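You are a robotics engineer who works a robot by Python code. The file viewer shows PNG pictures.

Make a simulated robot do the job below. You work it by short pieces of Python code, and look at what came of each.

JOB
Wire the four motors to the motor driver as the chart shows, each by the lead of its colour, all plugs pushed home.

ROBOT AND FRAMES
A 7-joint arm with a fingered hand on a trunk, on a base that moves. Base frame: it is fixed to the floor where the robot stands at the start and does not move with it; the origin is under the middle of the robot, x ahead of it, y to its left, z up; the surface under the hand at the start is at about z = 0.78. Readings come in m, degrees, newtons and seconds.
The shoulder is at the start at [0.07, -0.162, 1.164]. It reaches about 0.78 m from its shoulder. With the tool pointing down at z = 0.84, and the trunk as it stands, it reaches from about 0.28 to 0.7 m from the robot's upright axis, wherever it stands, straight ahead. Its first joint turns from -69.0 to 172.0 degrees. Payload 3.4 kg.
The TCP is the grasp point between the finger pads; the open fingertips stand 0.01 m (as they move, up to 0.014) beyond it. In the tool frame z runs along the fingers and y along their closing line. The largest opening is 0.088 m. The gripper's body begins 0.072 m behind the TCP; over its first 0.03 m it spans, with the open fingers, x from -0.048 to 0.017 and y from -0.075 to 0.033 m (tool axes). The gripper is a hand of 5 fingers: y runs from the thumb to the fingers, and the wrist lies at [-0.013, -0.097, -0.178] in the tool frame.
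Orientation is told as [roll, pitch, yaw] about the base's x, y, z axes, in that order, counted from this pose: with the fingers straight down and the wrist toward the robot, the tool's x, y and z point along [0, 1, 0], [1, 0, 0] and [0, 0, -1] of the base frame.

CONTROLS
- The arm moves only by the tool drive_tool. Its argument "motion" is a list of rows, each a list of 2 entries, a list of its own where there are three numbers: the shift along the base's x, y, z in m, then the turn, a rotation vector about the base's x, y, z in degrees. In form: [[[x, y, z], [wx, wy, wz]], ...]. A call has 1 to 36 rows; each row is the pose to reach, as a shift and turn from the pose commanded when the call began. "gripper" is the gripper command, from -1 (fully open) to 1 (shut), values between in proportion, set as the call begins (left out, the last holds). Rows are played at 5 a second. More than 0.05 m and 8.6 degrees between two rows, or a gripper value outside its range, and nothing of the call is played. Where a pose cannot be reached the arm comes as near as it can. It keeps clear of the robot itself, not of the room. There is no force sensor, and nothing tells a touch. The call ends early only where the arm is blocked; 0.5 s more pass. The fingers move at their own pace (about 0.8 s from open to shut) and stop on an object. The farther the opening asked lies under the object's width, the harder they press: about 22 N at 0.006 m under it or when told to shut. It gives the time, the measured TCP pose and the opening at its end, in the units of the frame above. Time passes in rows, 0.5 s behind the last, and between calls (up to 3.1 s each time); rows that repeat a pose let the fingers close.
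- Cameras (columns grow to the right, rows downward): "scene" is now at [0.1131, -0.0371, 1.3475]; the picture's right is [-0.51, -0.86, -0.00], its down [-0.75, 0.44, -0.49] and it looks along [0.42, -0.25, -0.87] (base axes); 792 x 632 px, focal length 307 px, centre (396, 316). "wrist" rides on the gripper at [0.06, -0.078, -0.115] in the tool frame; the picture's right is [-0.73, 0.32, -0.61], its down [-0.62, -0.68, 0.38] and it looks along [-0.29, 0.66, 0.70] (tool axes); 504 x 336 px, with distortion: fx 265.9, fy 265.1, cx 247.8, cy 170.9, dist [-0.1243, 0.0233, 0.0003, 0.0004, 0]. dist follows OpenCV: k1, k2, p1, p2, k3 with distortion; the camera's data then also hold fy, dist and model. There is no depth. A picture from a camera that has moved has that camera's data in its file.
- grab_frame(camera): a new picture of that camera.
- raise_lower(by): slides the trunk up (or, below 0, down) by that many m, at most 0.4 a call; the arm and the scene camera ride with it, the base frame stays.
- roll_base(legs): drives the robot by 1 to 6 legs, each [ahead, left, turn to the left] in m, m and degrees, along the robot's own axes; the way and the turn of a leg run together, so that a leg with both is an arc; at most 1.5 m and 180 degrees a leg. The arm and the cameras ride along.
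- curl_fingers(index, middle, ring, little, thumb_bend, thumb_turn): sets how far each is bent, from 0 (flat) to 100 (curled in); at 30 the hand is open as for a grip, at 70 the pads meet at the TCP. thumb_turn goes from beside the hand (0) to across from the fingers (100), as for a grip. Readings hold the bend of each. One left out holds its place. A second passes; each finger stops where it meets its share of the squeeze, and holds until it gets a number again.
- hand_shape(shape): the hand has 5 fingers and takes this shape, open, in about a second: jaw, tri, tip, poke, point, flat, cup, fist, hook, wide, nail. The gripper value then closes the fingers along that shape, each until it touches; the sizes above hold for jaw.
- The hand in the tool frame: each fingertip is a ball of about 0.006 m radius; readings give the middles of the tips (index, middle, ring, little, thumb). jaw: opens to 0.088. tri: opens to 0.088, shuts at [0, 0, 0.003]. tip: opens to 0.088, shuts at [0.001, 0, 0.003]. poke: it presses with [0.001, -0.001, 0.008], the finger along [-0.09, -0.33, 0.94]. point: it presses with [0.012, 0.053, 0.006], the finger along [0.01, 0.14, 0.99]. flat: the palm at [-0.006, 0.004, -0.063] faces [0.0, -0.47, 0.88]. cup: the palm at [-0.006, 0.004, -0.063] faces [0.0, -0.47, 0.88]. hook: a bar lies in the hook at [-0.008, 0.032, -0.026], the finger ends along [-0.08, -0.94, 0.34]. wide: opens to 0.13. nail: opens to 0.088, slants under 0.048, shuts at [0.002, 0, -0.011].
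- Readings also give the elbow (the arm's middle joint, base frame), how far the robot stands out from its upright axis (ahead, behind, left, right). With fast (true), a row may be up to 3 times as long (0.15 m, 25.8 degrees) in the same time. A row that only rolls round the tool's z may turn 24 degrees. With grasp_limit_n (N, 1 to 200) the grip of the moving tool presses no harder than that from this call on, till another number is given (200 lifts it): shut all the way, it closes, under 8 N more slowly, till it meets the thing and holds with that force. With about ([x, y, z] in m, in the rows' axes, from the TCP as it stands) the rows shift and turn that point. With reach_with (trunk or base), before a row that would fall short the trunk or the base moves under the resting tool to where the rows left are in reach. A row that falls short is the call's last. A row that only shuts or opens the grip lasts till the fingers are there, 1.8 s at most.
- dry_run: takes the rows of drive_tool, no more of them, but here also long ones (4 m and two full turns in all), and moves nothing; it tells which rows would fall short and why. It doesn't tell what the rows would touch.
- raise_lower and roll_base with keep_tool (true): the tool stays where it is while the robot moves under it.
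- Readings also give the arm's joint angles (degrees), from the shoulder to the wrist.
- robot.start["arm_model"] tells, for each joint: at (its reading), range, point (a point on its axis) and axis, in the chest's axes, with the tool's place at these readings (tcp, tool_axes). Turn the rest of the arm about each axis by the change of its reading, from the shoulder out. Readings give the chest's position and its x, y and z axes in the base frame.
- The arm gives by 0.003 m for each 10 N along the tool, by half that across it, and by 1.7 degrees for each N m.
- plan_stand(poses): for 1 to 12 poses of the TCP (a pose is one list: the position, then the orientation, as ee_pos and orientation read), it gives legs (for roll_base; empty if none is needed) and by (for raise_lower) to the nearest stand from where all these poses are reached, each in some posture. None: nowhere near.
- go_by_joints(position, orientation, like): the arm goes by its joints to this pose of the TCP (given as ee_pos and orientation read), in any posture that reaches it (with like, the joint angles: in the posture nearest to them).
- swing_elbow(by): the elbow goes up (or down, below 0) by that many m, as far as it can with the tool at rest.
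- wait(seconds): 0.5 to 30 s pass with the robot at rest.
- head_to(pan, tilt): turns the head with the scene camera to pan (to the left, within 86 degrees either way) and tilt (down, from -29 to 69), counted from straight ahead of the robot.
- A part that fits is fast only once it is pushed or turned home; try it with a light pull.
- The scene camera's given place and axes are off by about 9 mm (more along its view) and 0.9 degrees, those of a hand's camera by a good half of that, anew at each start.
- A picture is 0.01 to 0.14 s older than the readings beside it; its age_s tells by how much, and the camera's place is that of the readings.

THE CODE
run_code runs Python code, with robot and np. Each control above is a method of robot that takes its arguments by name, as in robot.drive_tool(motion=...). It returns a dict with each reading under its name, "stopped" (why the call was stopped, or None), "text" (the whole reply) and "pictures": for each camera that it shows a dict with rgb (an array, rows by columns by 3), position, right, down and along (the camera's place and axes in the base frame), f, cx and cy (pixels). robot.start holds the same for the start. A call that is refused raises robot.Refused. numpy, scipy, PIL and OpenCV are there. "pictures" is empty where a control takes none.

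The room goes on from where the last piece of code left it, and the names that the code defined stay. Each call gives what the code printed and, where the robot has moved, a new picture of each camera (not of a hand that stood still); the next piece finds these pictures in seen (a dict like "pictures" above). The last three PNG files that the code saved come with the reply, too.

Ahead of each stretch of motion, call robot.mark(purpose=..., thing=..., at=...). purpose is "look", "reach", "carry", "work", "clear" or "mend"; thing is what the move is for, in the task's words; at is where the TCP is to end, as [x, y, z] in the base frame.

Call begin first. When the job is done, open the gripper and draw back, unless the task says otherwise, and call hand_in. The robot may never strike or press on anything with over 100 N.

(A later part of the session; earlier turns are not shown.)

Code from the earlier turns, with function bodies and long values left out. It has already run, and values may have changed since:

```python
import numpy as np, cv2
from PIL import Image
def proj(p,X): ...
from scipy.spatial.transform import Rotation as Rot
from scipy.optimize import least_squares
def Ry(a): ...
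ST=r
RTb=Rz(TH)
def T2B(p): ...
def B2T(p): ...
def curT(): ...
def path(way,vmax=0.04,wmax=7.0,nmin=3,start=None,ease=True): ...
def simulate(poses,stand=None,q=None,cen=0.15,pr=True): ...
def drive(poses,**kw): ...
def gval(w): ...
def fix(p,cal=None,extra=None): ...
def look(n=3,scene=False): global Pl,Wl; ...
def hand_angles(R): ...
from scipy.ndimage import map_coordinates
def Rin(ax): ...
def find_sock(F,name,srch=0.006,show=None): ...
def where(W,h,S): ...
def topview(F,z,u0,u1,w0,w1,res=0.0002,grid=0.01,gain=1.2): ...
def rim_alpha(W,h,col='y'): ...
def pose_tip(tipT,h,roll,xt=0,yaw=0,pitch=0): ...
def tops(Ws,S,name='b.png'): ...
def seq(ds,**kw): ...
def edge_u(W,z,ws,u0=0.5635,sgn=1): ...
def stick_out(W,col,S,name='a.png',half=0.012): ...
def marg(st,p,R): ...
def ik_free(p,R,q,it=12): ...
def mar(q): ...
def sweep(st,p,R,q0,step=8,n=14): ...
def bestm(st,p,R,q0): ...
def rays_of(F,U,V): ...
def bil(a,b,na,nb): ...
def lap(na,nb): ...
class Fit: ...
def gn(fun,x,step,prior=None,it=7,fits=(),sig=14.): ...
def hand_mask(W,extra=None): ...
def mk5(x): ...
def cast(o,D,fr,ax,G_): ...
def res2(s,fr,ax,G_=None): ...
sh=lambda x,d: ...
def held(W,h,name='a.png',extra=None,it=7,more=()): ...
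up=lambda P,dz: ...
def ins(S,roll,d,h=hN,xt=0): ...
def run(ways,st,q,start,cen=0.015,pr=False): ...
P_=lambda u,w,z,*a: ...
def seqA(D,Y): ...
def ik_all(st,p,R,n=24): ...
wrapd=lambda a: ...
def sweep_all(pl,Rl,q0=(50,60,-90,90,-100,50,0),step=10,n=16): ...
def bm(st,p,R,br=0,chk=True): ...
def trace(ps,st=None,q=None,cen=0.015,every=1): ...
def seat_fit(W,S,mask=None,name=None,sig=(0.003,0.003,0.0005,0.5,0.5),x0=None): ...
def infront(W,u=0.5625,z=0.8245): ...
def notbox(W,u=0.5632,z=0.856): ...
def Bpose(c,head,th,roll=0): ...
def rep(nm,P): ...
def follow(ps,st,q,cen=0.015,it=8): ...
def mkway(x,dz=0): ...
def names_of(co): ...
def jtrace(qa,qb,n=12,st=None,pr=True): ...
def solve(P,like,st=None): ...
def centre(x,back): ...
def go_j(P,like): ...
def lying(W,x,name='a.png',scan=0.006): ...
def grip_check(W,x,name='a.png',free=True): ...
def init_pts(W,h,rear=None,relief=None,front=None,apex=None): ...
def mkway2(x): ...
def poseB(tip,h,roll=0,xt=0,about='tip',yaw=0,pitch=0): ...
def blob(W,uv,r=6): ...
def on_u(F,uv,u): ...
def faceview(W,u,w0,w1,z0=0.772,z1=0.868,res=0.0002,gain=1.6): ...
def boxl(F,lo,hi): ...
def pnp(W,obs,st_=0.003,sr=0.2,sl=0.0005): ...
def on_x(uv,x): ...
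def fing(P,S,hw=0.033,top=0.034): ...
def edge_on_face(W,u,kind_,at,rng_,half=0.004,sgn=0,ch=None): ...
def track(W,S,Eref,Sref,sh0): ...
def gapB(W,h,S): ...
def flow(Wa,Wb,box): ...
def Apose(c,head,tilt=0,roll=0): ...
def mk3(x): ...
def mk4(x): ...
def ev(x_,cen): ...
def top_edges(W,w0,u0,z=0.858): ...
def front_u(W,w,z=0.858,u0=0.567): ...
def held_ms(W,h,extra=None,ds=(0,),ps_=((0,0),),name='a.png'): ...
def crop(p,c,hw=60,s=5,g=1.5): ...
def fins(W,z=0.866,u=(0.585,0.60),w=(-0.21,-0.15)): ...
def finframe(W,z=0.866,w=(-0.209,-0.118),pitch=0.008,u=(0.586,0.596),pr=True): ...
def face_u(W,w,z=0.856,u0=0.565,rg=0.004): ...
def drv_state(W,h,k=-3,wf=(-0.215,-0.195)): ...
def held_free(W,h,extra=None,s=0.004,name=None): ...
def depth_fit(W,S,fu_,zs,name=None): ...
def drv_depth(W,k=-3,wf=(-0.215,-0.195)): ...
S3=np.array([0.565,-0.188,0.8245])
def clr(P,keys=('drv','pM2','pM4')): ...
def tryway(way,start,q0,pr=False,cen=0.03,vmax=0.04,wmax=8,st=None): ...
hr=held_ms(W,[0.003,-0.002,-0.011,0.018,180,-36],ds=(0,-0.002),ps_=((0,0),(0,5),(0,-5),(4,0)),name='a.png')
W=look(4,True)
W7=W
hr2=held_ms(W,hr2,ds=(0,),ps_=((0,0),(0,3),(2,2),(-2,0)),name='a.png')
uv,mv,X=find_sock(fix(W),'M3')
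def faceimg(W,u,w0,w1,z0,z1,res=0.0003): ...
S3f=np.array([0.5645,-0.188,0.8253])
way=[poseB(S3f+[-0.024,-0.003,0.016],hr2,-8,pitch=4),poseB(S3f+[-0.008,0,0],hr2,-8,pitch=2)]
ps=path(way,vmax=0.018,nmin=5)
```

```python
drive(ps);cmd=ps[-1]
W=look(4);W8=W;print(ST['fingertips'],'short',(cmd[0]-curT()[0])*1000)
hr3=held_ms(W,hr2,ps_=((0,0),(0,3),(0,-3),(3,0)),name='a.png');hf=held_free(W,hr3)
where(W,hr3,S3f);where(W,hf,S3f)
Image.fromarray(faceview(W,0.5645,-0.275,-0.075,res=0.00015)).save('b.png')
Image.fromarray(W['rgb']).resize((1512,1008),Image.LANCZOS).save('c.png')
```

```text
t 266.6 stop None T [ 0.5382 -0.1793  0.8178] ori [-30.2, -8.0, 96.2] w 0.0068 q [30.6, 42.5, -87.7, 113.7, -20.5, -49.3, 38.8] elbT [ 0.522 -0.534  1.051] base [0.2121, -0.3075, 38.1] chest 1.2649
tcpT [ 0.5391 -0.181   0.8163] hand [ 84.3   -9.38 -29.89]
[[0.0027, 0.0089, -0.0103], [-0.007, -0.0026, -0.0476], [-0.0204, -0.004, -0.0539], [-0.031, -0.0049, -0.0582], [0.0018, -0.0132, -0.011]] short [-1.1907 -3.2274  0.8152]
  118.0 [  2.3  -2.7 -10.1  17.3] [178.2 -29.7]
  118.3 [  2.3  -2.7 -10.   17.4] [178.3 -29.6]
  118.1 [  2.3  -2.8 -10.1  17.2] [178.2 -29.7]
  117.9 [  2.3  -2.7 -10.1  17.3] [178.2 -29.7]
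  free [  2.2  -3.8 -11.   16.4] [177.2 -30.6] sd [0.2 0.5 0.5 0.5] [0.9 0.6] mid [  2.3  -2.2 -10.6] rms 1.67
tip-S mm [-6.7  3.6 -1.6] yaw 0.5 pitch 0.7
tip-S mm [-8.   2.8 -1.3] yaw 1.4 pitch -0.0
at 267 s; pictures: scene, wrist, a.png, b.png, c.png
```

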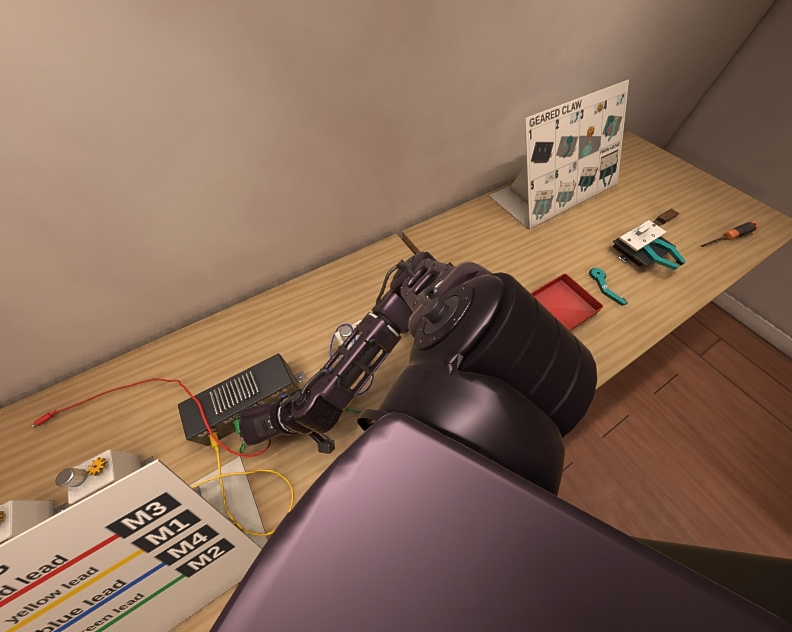

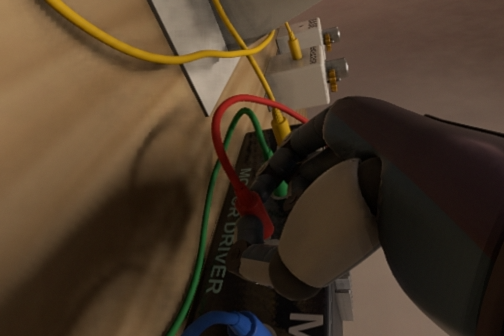

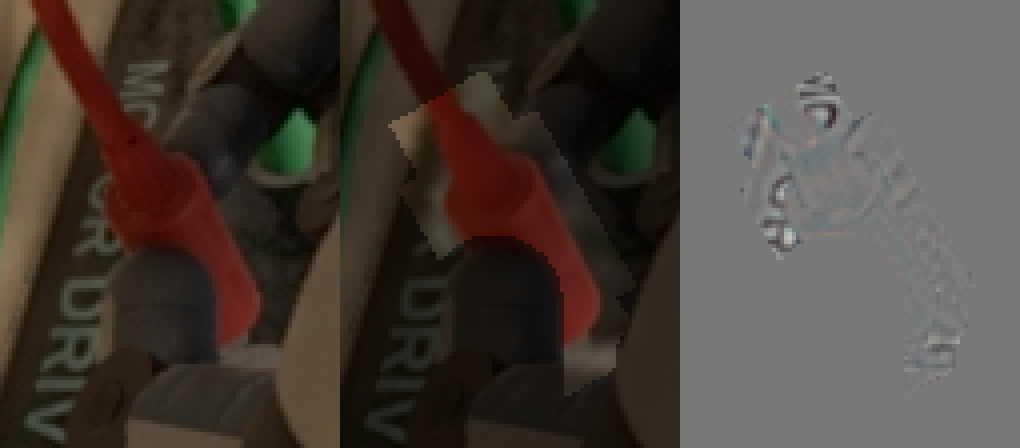

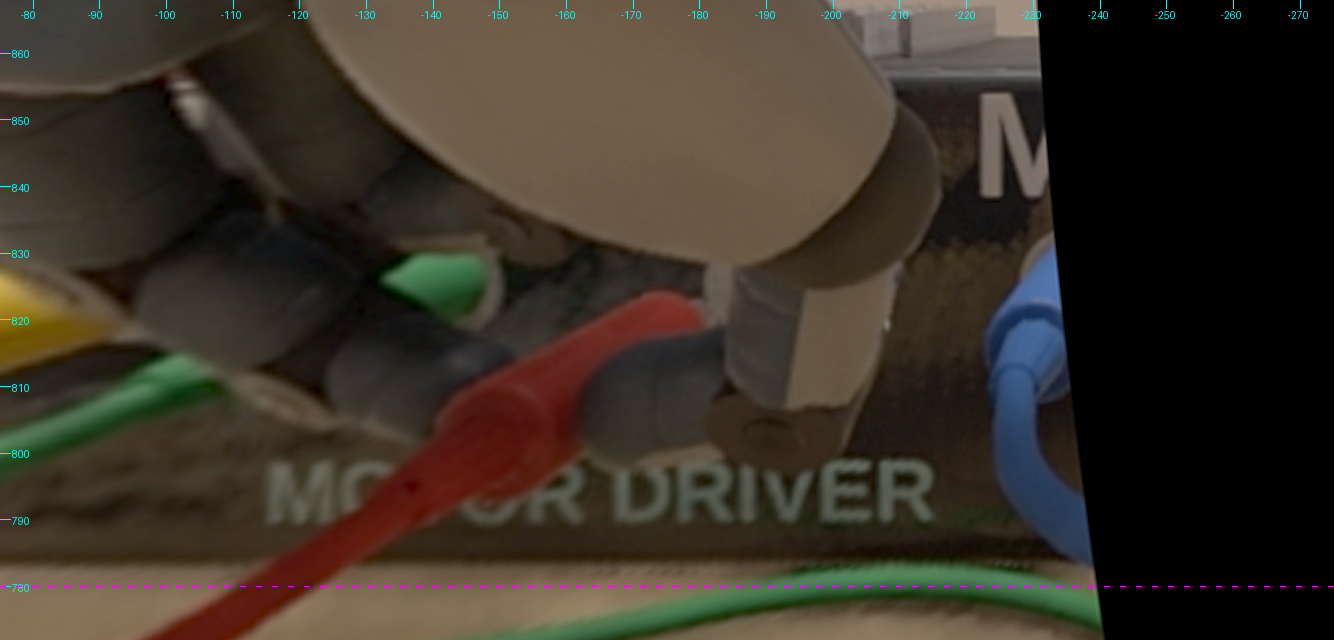

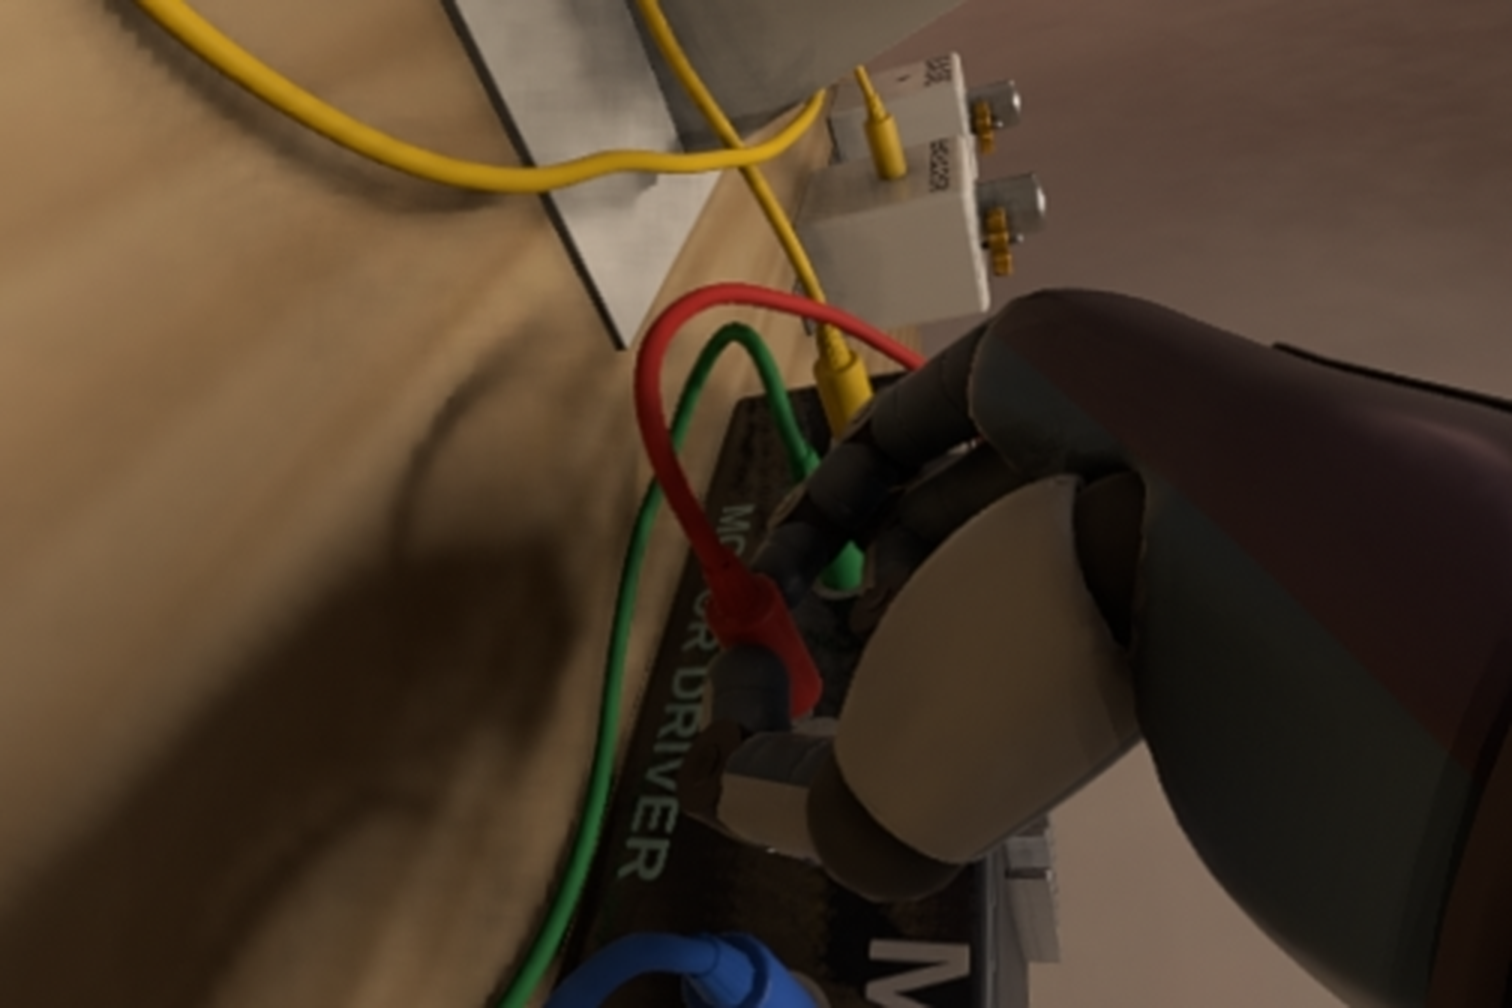

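```python
PATCH={'MO':(-0.1235,-0.1115,0.787,0.800),'DR':(-0.184,-0.1645,0.787,0.796),'ER':(-0.2155,-0.198,0.787,0.800),'M4':(-0.229,-0.219,0.837,0.856),'r2':(-0.151,-0.1445,0.819,0.829)}
def face_reg(W,Wref,Sref,keys,uref=0.5645,sr=0.005,res=0.0002,patch=None):
    F=fix(W);obs=[];patch=patch or PATCH
    for k in keys:
        w0,w1,z0,z1=patch[k];T,_,_,_=faceimg(Wref,uref,w0,w1,z0,z1,res);I,Wg,Zg,_=faceimg(W,uref,w0-sr,w1+sr,z0-sr,z1+sr,res)
        m=cv2.matchTemplate(I.astype(np.float32),T.astype(np.float32),cv2.TM_CCOEFF_NORMED);_,mv,_,(a,b)=cv2.minMaxLoc(m)
        if not(0<a<m.shape[1]-1 and 0<b<m.shape[0]-1):print(k,'edge');continue
        a+=(m[b,a-1]-m[b,a+1])/(2*(m[b,a-1]-2*mv+m[b,a+1]));a0=int(round(a));b+=(m[b-1,a0]-m[b+1,a0])/(2*(m[b-1,a0]-2*m[b,a0]+m[b+1,a0]))
        dw=sr-a*res;dz=sr-b*res;X=np.array([uref,(w0+w1)/2,(z0+z1)/2]);print('  ',k,'%.2f dw %.1f dz %.1f'%(mv,dw*1000,dz*1000))
        if mv>0.7:obs.append((X,proj(F,T2B(X+[0,dw,dz]))))
    f=lambda x:np.r_[np.concatenate([(proj(F,T2B(Sref+x[:3]+Rot.from_rotvec(x[3:]).apply(X-Sref)))-uv)/0.25 for X,uv in obs]),x[:3]/0.002,x[3:]/0.004]
    o=least_squares(f,np.zeros(6),x_scale=0.001);print('  shift',(o.x[:3]*1000).round(1),'rot',np.degrees(o.x[3:]).round(2),'rms px %.2f'%(0.25*np.sqrt(np.mean(o.fun[:-6]**2))));return Sref+o.x[:3]
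S3g=face_reg(W8,W7,S3f,PATCH.keys());where(W8,hr3,S3g);where(W8,hf,S3g)
```

```text
MO 0.94 dw -1.8 dz 0.2
   DR 0.97 dw -1.1 dz 0.6
   ER 0.92 dw -0.7 dz 0.4
   M4 0.97 dw -0.5 dz -0.4
   r2 0.96 dw -1.4 dz -0.3
  shift [ 1.9  0.1 -0.8] rot [-0.01 -0.01  0.14] rms px 0.16
tip-S mm [-8.6  3.4 -0.8] yaw 0.5 pitch 0.7
tip-S mm [-10.    2.7  -0.5] yaw 1.4 pitch -0.0
at 267 s; pictures: none, as the robot has not moved
```

```python
hm=(hr3+hf)/2
robot.mark(purpose="work",thing="red lead's plug into socket M3",at=list(map(float,T2B(poseB(S3g+[0.0085,0,0],hm,-8,18,about='pinch')[0]))))
ps=[poseB(S3g+[d/1000,0,0],hm,-8,pitch=1) for d in (-6.5,-4,-2,0,1.8,3.2)]
print((ps[-1][0]-curT()[0])*1000,hand_angles(ps[-1][1]),clr(ps[-1]))
drive(ps,gripper=1.0,grasp_limit_n=14);cmd=ps[-1]
W=look(4);W9=W;print(ST['fingertips'],'short',(cmd[0]-curT()[0])*1000)
hr4=held_ms(W,hm,ps_=((0,0),(0,3),(0,-3),(3,0)),name='a.png');hf4=held_free(W,hr4)
S3h=face_reg(W,W7,S3f,PATCH.keys());where(W,hr4,S3h);where(W,hf4,S3h)
Image.fromarray(faceview(W,S3h[0],-0.235,-0.115,res=0.0001)).save('b.png')
```

```text
[12.6425 -2.7851  0.4588] [ 83.3727  -9.3324 -30.5363] {'drv': 2, 'pM2': 7, 'pM4': 5, 'tab': 37, 'ch': 118}
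t 268.3 stop None T [ 0.5494 -0.183   0.8182] ori [-30.6, -8.0, 96.0] w 0.0068 q [32.1, 43.5, -88.2, 113.1, -20.0, -48.3, 39.6] elbT [ 0.528 -0.536  1.057] base [0.212, -0.3075, 38.1] chest 1.264
tcpT [ 0.5498 -0.1838  0.8181] hand [ 83.9   -9.23 -30.38]
[[0.0038, 0.0081, -0.0108], [-0.0069, -0.0015, -0.0493], [-0.022, -0.003, -0.0557], [-0.0307, -0.0048, -0.0589], [0.0026, -0.0118, -0.0104]] short [ 2.0168  0.0421 -1.4116]
  97.3 [  3.2  -2.2 -10.6  18. ] [179.4 -29.2]
  97.5 [  3.2  -2.2 -10.6  18.1] [179.2 -29.3]
  97.2 [  3.2  -2.1 -10.5  18.1] [179.4 -29.2]
  97.4 [  3.2  -2.2 -10.6  18. ] [179.6 -29. ]
  free [  3.2  -4.2 -12.3  16.4] [177.7 -30.6] sd [0.2 0.6 0.5 0.5] [0.8 0.6] mid [  3.2  -1.8 -10.6] rms 1.63
   MO 0.88 dw -0.4 dz 0.3
   DR 0.96 dw -0.1 dz 0.8
   ER 0.91 dw 0.3 dz 0.6
   M4 0.94 dw 0.4 dz 0.1
r2 edge
  shift [ 1.1  0.8 -0.1] rot [-0.04  0.02  0.08] rms px 0.12
tip-S mm [ 2.6 -0.1  0.7] yaw -1.1 pitch 1.6
tip-S mm [-0.2 -1.6  1.4] yaw 0.5 pitch 0.4
at 269 s; pictures: scene, wrist, a.png, b.png
```

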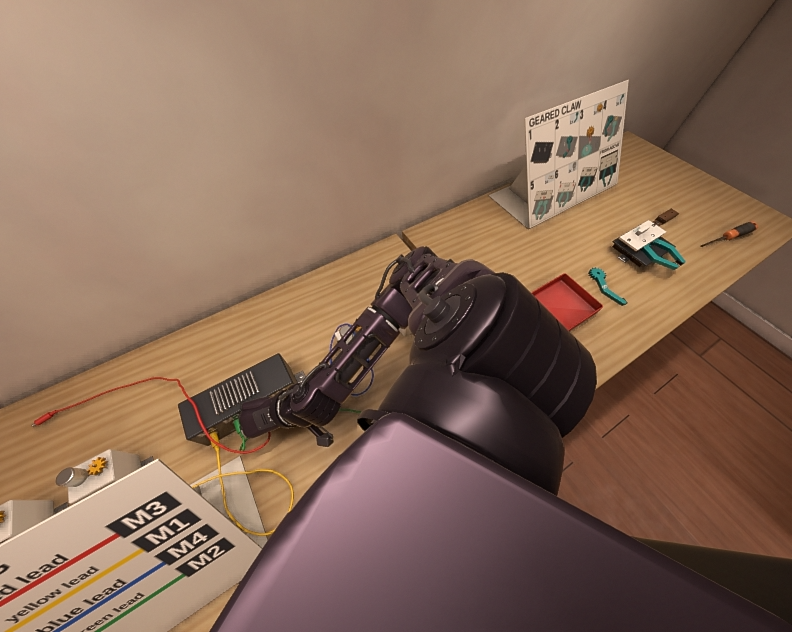

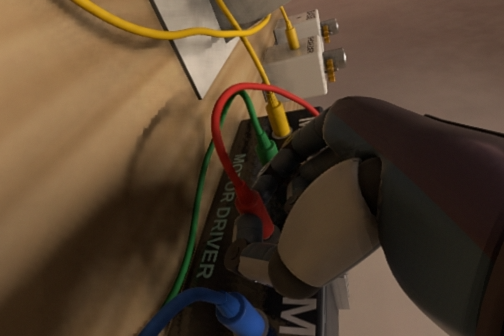

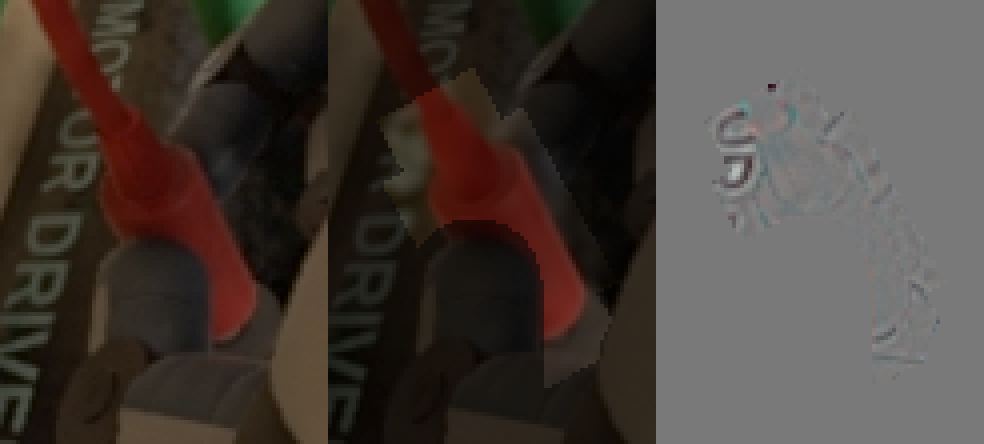

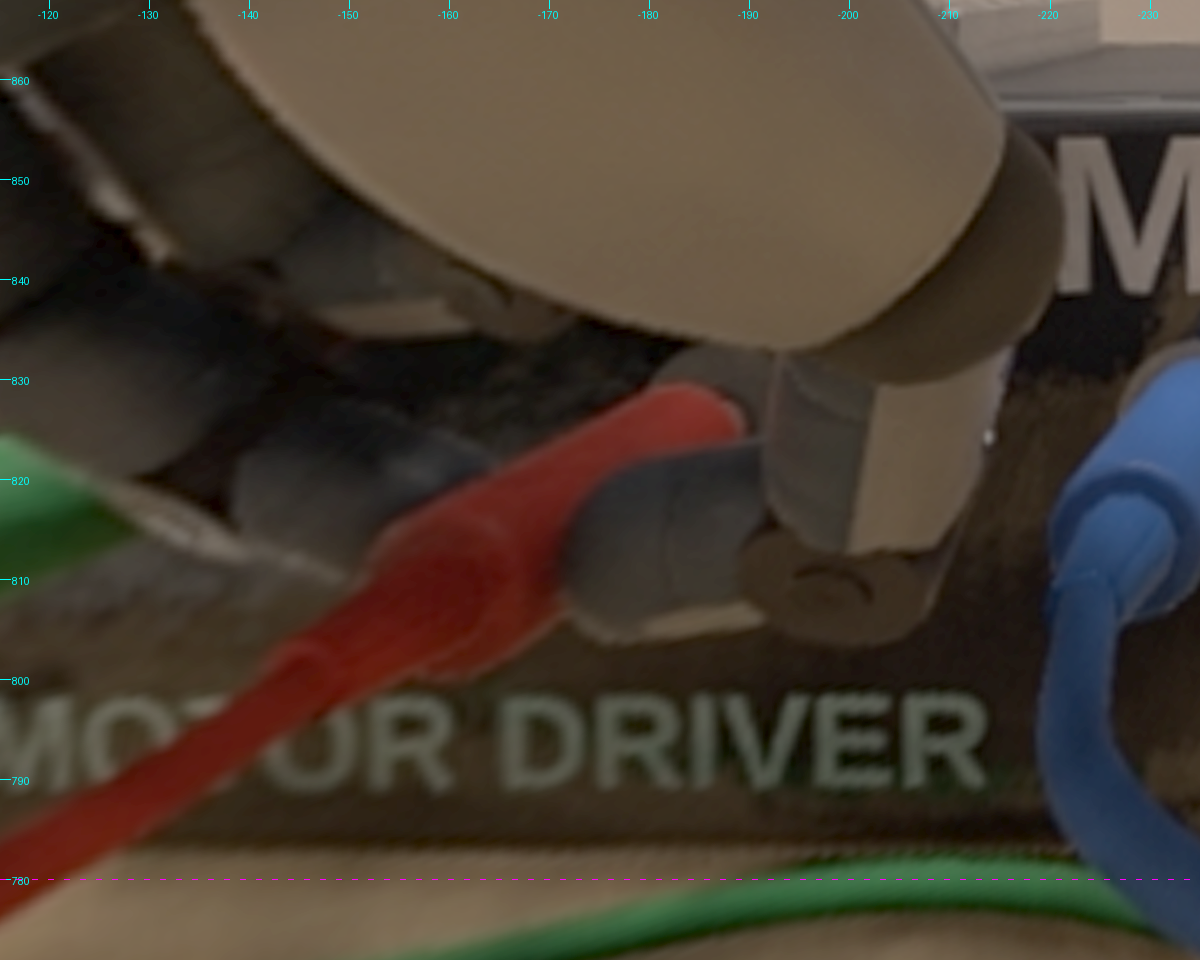

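```python
hm=(2*hr4+hf4)/3
p0,R0=curT();pin0=p0+R0@hm[:3]
def leanB(d,xt,p0=None,R0=None,h=None):
    R=R0@Ry(-xt);return (p0+R0@h[:3]+np.array(d)/1000-R@h[:3],R)
ps=[leanB(d,xt,p0,R0,hm) for d,xt in (((1.5,0,-0.3),1),((3,0.4,-0.6),4),((4.5,0,0),8),((6,0.6,-0.5),12),((7.5,0,-0.2),15),((9,0.4,-0.4),17))]
print([clr(x) for x in ps]);simulate(ps,cen=0.03)
drive(ps,gripper=1.0,grasp_limit_n=18);cmd=ps[-1]
W=look(4);W10=W;print(ST['fingertips'],'short',(cmd[0]-curT()[0])*1000)
hr5=held_ms(W,hm+[0,0,0,0,0,-16],ps_=((0,0),(0,4),(0,-4),(3,0)),name='a.png')
S3i=face_reg(W,W7,S3f,['MO','DR','ER','M4']);where(W,hr5,S3i);gapB(W,hr5,S3i)
Image.fromarray(faceview(W,S3i[0],-0.235,-0.115,res=0.0001)).save('b.png')
```

```text
[{'drv': 4, 'pM2': 7, 'pM4': 5, 'tab': 38, 'ch': 117}, {'drv': 4, 'pM2': 7, 'pM4': 5, 'tab': 38, 'ch': 117}, {'drv': 5, 'pM2': 7, 'pM4': 5, 'tab': 38, 'ch': 116}, {'drv': 6, 'pM2': 7, 'pM4': 5, 'tab': 37, 'ch': 116}, {'drv': 7, 'pM2': 7, 'pM4': 5, 'tab': 38, 'ch': 116}, {'drv': 6, 'pM2': 6, 'pM4': 5, 'tab': 37, 'ch': 116}]
sim n 6 err 0.0000 marg 26 {'a_chart': 0.131, 'a_table': 0.105, 'a_wall': 0.322, 'a_dev': 0.089, 'a_self': 0.075, 'h_chart': 0.117, 'h_table': 0.038, 'h_wall': 0.329, 'h_dev': 0.004} q [ 21.  39. -81. 109. -40. -55.  35.]
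t 270.3 stop None T [ 0.5559 -0.1824  0.82  ] ori [-47.4, -8.2, 95.9] w 0.0067 q [25.5, 38.9, -87.5, 109.6, -40.0, -58.3, 38.8] elbT [ 0.497 -0.526  1.031] base [0.212, -0.3075, 38.1] chest 1.2647
tcpT [ 0.5546 -0.1854  0.8201] hand [ 79.63 -12.16 -46.75]
[[0.0032, 0.0079, -0.0111], [-0.0069, -0.0015, -0.0493], [-0.022, -0.003, -0.0557], [-0.0307, -0.0048, -0.0589], [0.0041, -0.0121, -0.0114]] short [6.081  1.5577 0.3711]
  133.9 [  3.7  -2.4 -11.3  18.2] [174.8 -44.8]
  83.8 [  3.6  -3.  -11.4  15.8] [178.5 -43. ]
  139.9 [  3.7  -1.1 -10.7  19.7] [176.2 -44.8]
  134.8 [  3.6  -2.2 -11.2  18.3] [175.  -44.9]
   MO 0.88 dw -0.9 dz 0.5
   DR 0.94 dw -0.8 dz 0.8
   ER 0.93 dw -0.6 dz 0.6
   M4 0.94 dw -0.8 dz 0.1
  shift [ 0.8 -0.4  0.3] rot [0.14 0.07 0.16] rms px 0.17
tip-S mm [ 2.6 -0.8  1. ] yaw -1.0 pitch 4.5
gap mm 4.7, across -0.2 yaw -1.0 pitch 4.5
at 270 s; pictures: scene, wrist, a.png, b.png
```

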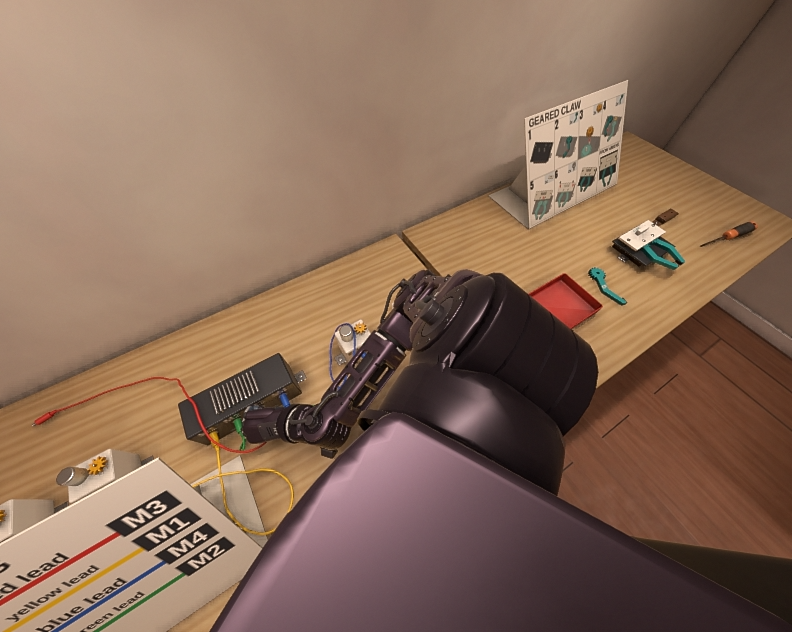

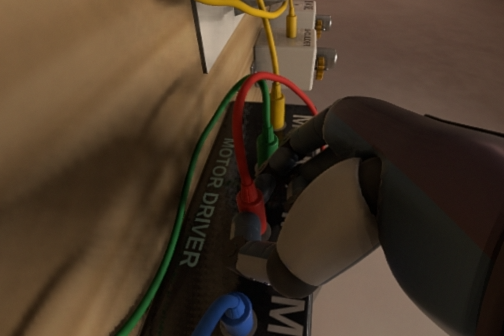

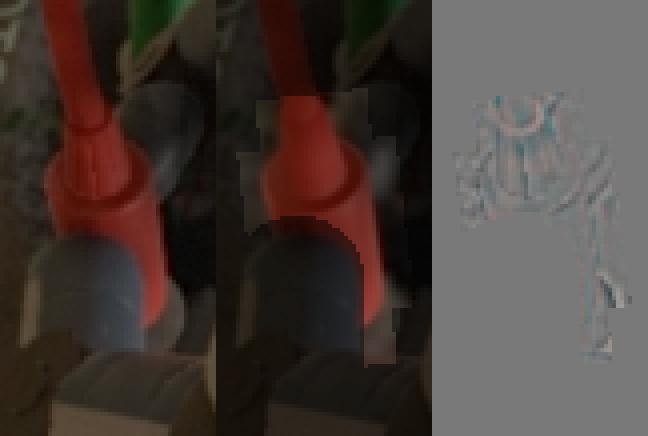

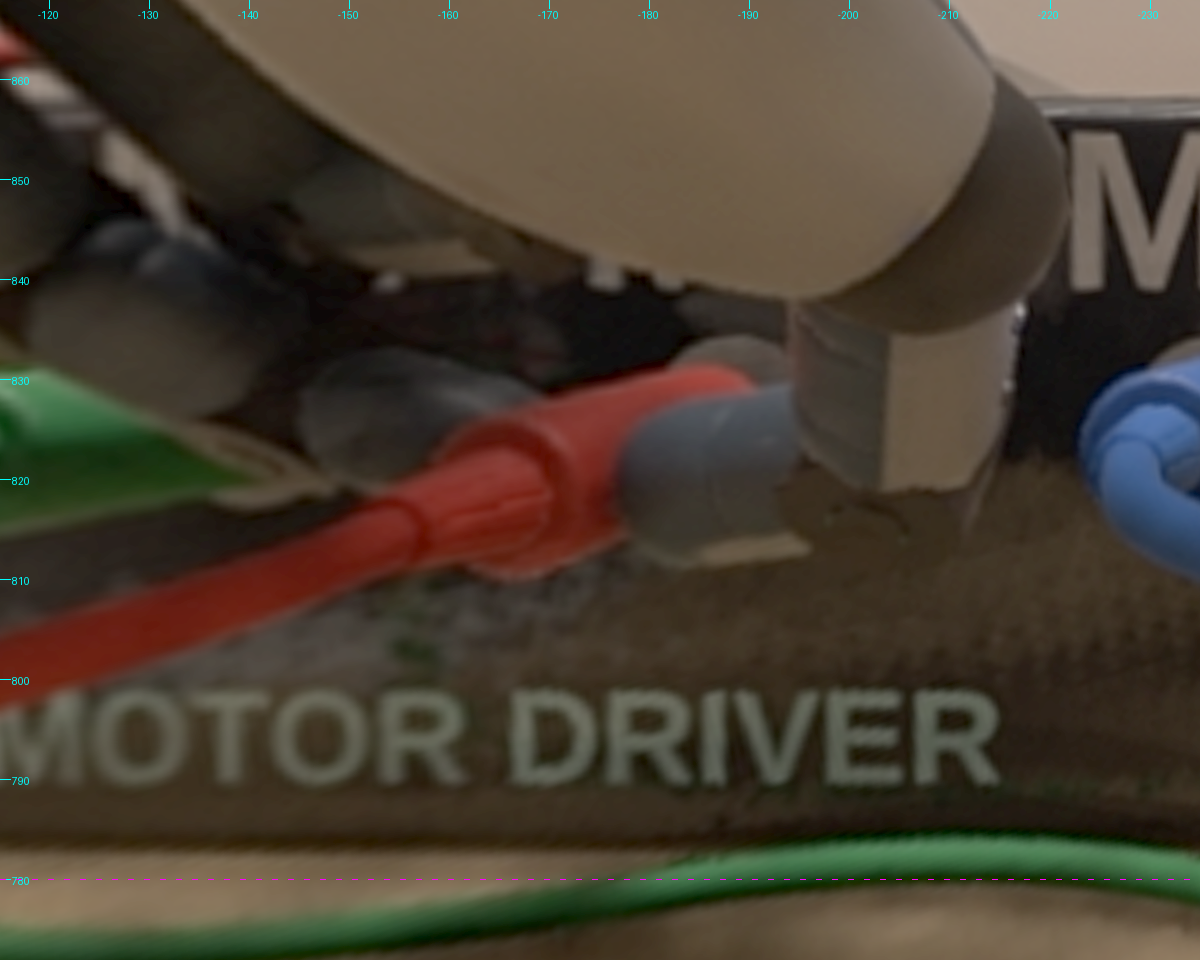

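```python
p0,R0=curT()
seq([(-0.5,-0.2,1.2),(0,-0.6,2.4),(0.8,0,1.6),(1.6,-0.6,2.2),(2.2,-0.3,1.9)])
W=look(4);W11=W;print(ST['fingertips'],'moved',(curT()[0]-p0)*1000)
hr6=held_ms(W,hr5+[0,0,0,0,0,-3],ps_=((0,0),(0,3),(0,-3),(3,0)),name='a.png')
S3i=face_reg(W,W7,S3f,['MO','DR','ER','M4']);where(W,hr6,S3i);gapB(W,hr6,S3i)
Image.fromarray(faceview(W,S3i[0],-0.235,-0.115,res=0.0001)).save('b.png')
```

```text
t 271.4 stop None T [ 0.5588 -0.1832  0.823 ] ori [-47.4, -8.4, 95.8] w 0.0068 q [25.8, 39.3, -87.2, 109.9, -39.5, -58.2, 38.6] elbT [ 0.499 -0.527  1.032] base [0.2121, -0.3075, 38.1] chest 1.2634
tcpT [ 0.5593 -0.185   0.8219] hand [ 79.47 -12.08 -46.77]
[[0.0032, 0.0079, -0.0111], [-0.0069, -0.0015, -0.0493], [-0.022, -0.003, -0.0557], [-0.0307, -0.0048, -0.0589], [0.0041, -0.0121, -0.0114]] moved [4.6742 0.4177 1.7418]
  81.2 [  3.6  -3.  -10.8  14.8] [177.2 -48. ]
  81.0 [  3.7  -2.8 -10.7  15. ] [177.  -48.1]
  81.4 [  3.6  -2.6 -10.6  15.1] [176.7 -48. ]
  81.6 [  3.7  -2.7 -10.6  15.1] [177.2 -48.1]
   MO 0.93 dw -0.8 dz 0.0
   DR 0.93 dw -0.4 dz 0.2
   ER 0.93 dw -0.1 dz 0.0
   M4 0.91 dw -0.1 dz -0.8
  shift [ 1.5  0.5 -0.6] rot [0.18 0.06 0.16] rms px 0.14
tip-S mm [ 6.3 -0.3  1.1] yaw 0.4 pitch -0.4
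gap mm 1.1, across -1.0 yaw 0.4 pitch -0.4
at 271 s; pictures: scene, wrist, a.png, b.png
```

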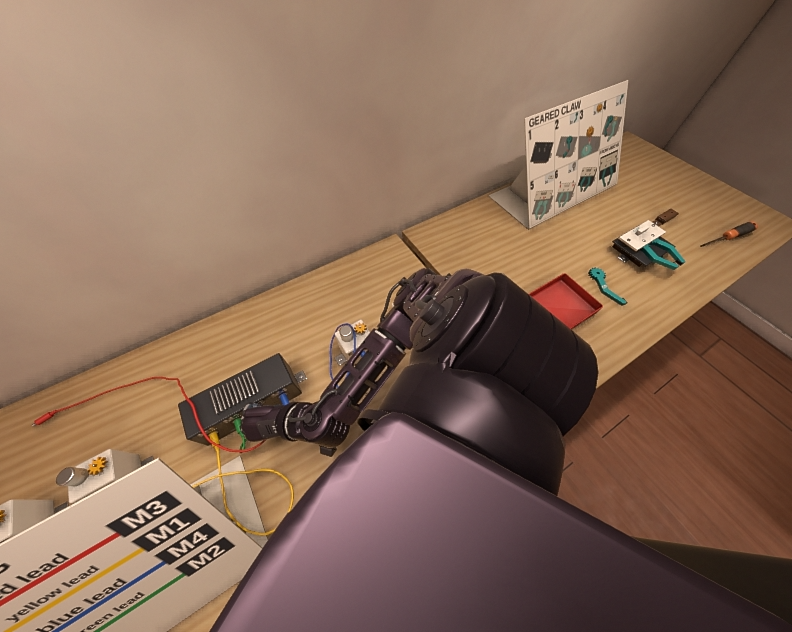

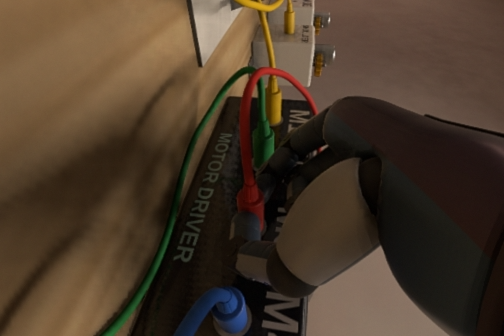

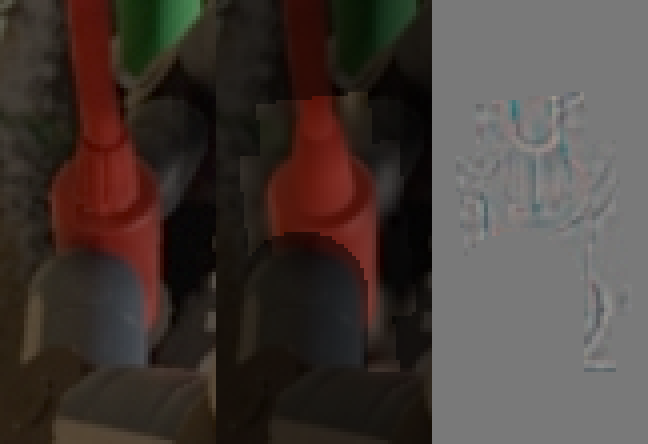

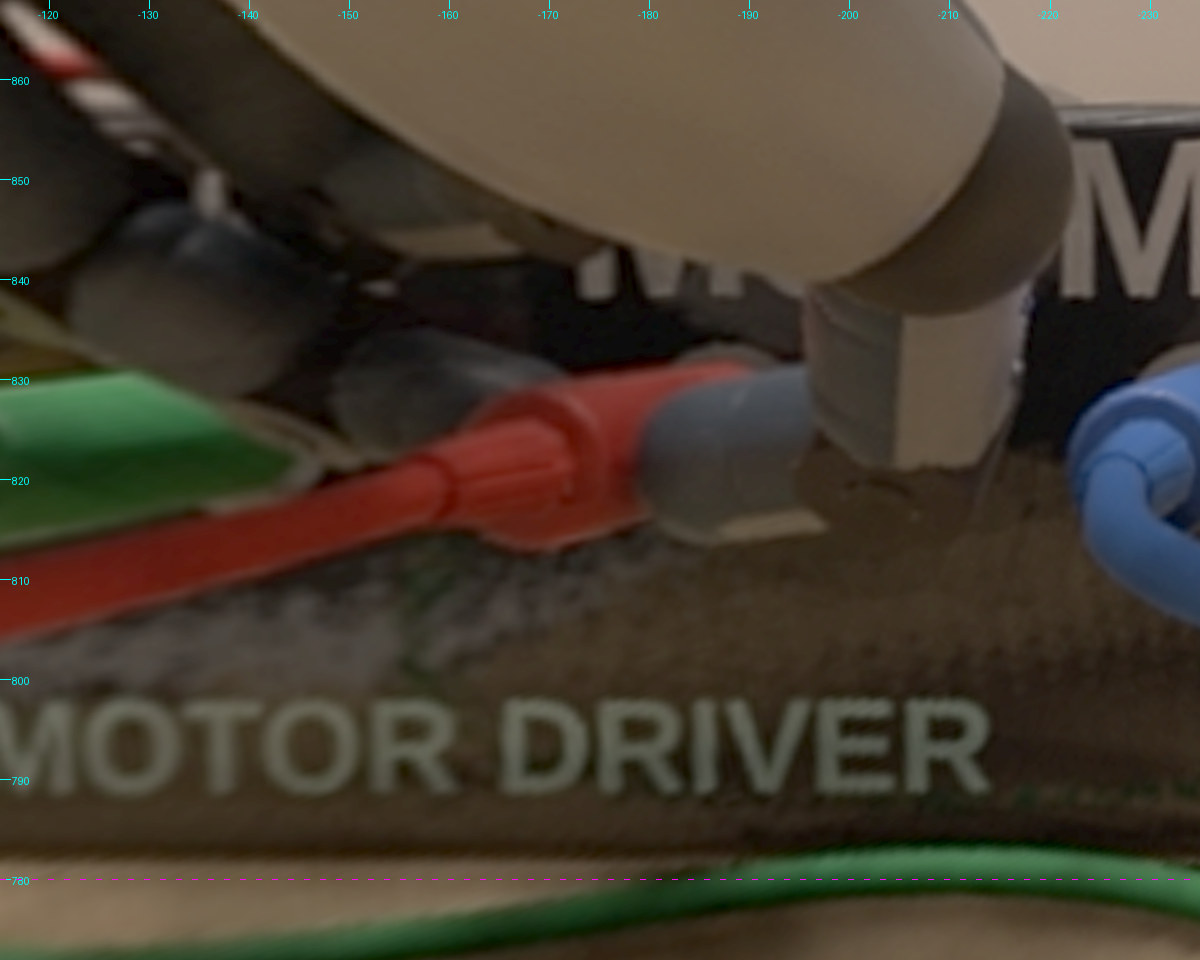

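```python
p0,R0=curT();print(clr((p0-[0.001,0,0],R0)))
seq([(1.2,0.3,-0.4),(2.4,-0.2,0),(3.4,0,-0.4)])
W=look(4);W12=W;print(ST['fingertips'],'moved',(curT()[0]-p0)*1000)
hr7=held_ms(W,hr6,ps_=((0,0),(0,3),(0,-3)),name='a.png')
S3j=face_reg(W,W7,S3f,['MO','DR','ER','M4']);where(W,hr7,S3j);gapB(W,hr7,S3j)
x=seat_fit(W,S3j,sig=(0.003,0.0002,0.0002,0.7,0.7));x=seat_fit(W11,S3i,sig=(0.003,0.0002,0.0002,0.7,0.7))
Image.fromarray(faceview(W,S3j[0],-0.235,-0.115,res=0.0001)).save('b.png')
```

```text
{'drv': 9, 'pM2': 8, 'pM4': 4, 'tab': 39, 'ch': 115}
t 272.4 stop None T [ 0.56   -0.1839  0.8209] ori [-47.2, -8.3, 95.8] w 0.0074 q [26.9, 39.3, -88.6, 109.4, -39.5, -58.2, 39.8] elbT [ 0.506 -0.527  1.035] base [0.212, -0.3075, 38.1] chest 1.2642
tcpT [ 0.56   -0.1853  0.8222] hand [ 79.56 -12.12 -46.79]
[[0.0038, 0.0075, -0.0111], [-0.0069, -0.0015, -0.0493], [-0.022, -0.003, -0.0557], [-0.0307, -0.0048, -0.0589], [0.0028, -0.0134, -0.0119]] moved [ 0.6687 -0.3295  0.2824]
  83.4 [  3.3  -3.6 -11.   14. ] [174.4 -47.4]
  83.3 [  3.3  -3.5 -11.   14.1] [174.4 -47.4]
  84.1 [  3.3  -3.3 -10.9  14.4] [175.  -47.3]
   MO 0.93 dw -1.2 dz 0.7
   DR 0.93 dw -0.8 dz 1.0
   ER 0.93 dw -0.5 dz 0.8
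   M4 0.83 dw -0.6 dz -0.1
  shift [1.6 0.1 0.1] rot [0.19 0.07 0.21] rms px 0.15
tip-S mm [ 6.  -0.4  1.3] yaw 2.2 pitch 0.4
gap mm 0.8, across -1.0 yaw 2.2 pitch 0.4
front-S mm [-0.3  0.   0.5] yaw 0.6 pitch -0.4 sd [0.4 0.2 0.1] rms 1.93
front-S mm [-1.2  0.   0.6] yaw -0.0 pitch -1.1 sd [0.4 0.2 0.1] rms 1.77
at 272 s; pictures: scene, wrist, a.png, b.png
```

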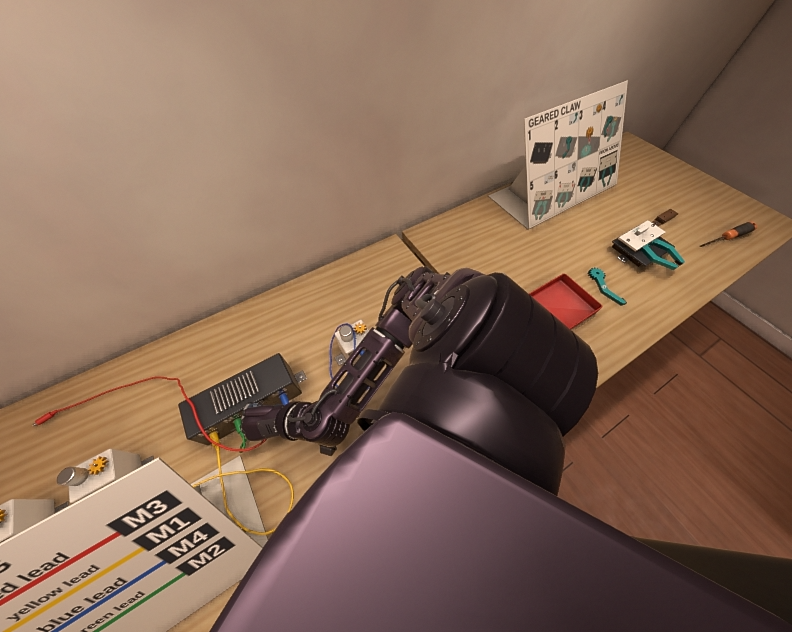

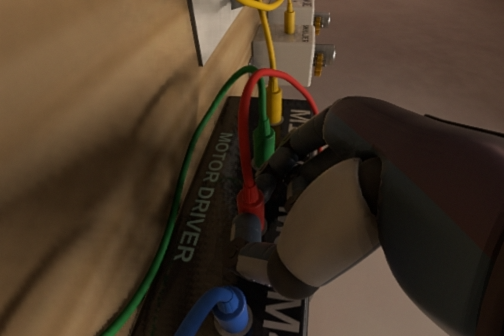

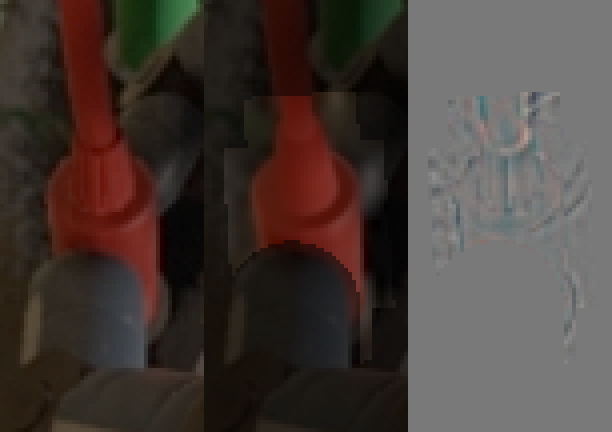

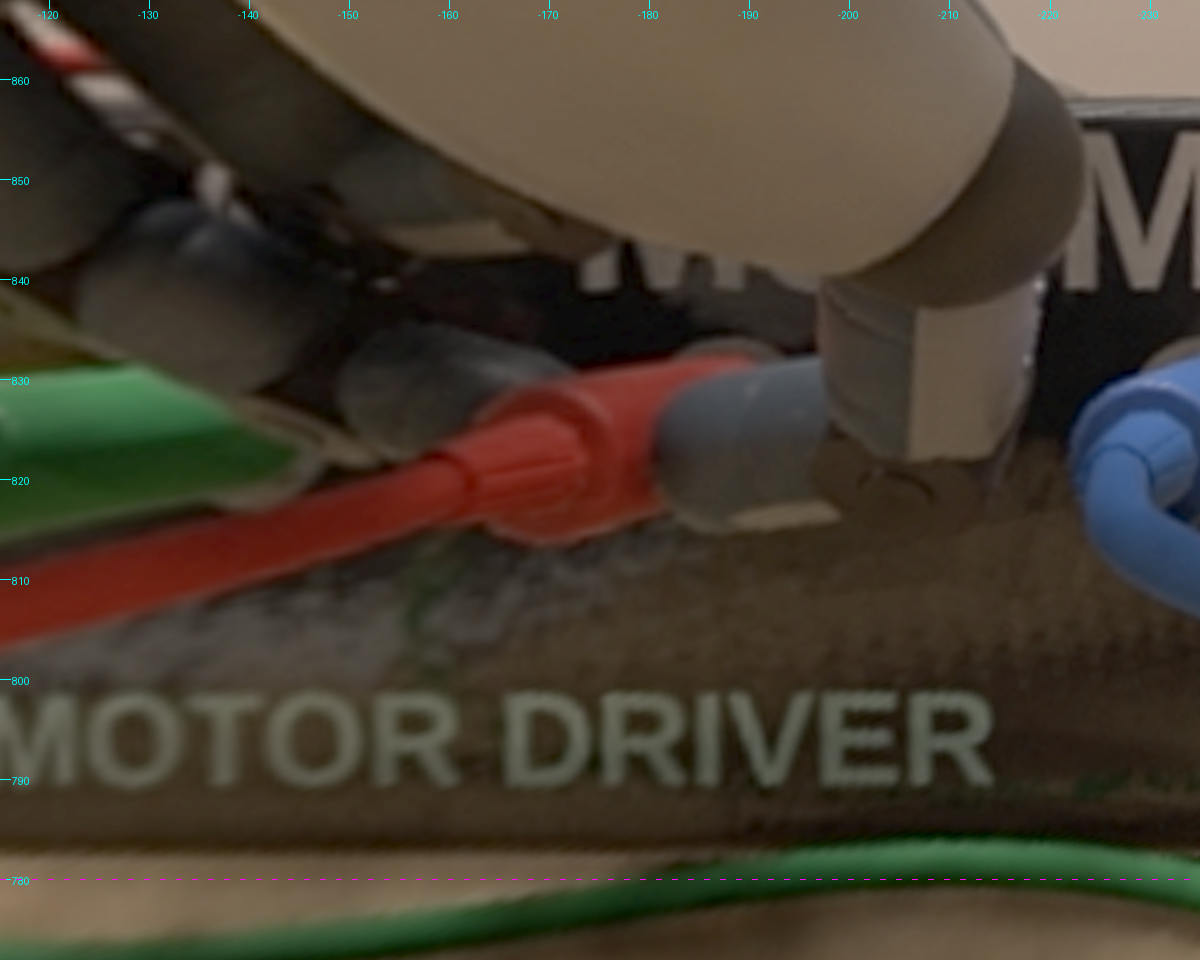

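```python
p,R=curT()
robot.mark(purpose="clear",thing="red lead's plug in socket M3",at=list(map(float,T2B(p+[-0.05,-0.012,0.06]))))
r=seq([(-3.5,0,0),(-6,0,0),(-7.5,0,0.5),(-13,0,6),(-25,-1,20),(-42,-6,42),(-54,-11,56),(-57,-12,60)],gripper=gval(0.017))
W=look(4,True);WM3=W
Image.fromarray(faceview(W,0.5655,-0.275,-0.075,res=0.00015)).save('a.png')
Image.fromarray(topview(fix(Pl),0.783,0.36,0.89,-0.52,0.42,res=0.0006,grid=0.05)).save('b.png')
for w_ in (-0.14,-0.188,-0.236):x=seat_fit(W,[0.5655,w_,0.8248],sig=(0.003,0.0002,0.0002,0.7,0.7))
```

```text
t 274.5 stop None T [ 0.5114 -0.1947  0.8826] ori [-47.6, -8.2, 95.6] w 0.0174 q [22.5, 40.7, -87.0, 127.2, -38.2, -71.1, 28.0] elbT [ 0.493 -0.54   1.032] base [0.2121, -0.3075, 38.1] chest 1.2654
tcpT [ 0.5116 -0.1971  0.8815] hand [ 79.27 -12.04 -47.01]
front-S mm [0.1 0.  0.1] yaw 0.5 pitch -0.5 sd [0.3 0.2 0.1] rms 1.93
front-S mm [0.8 0.1 0.3] yaw 0.1 pitch 0.1 sd [0.3 0.2 0.1] rms 2.23
front-S mm [ 1.7 -0.   0.1] yaw 0.8 pitch -0.6 sd [0.3 0.1 0.2] rms 2.42
at 275 s; pictures: scene, wrist, a.png, b.png
```

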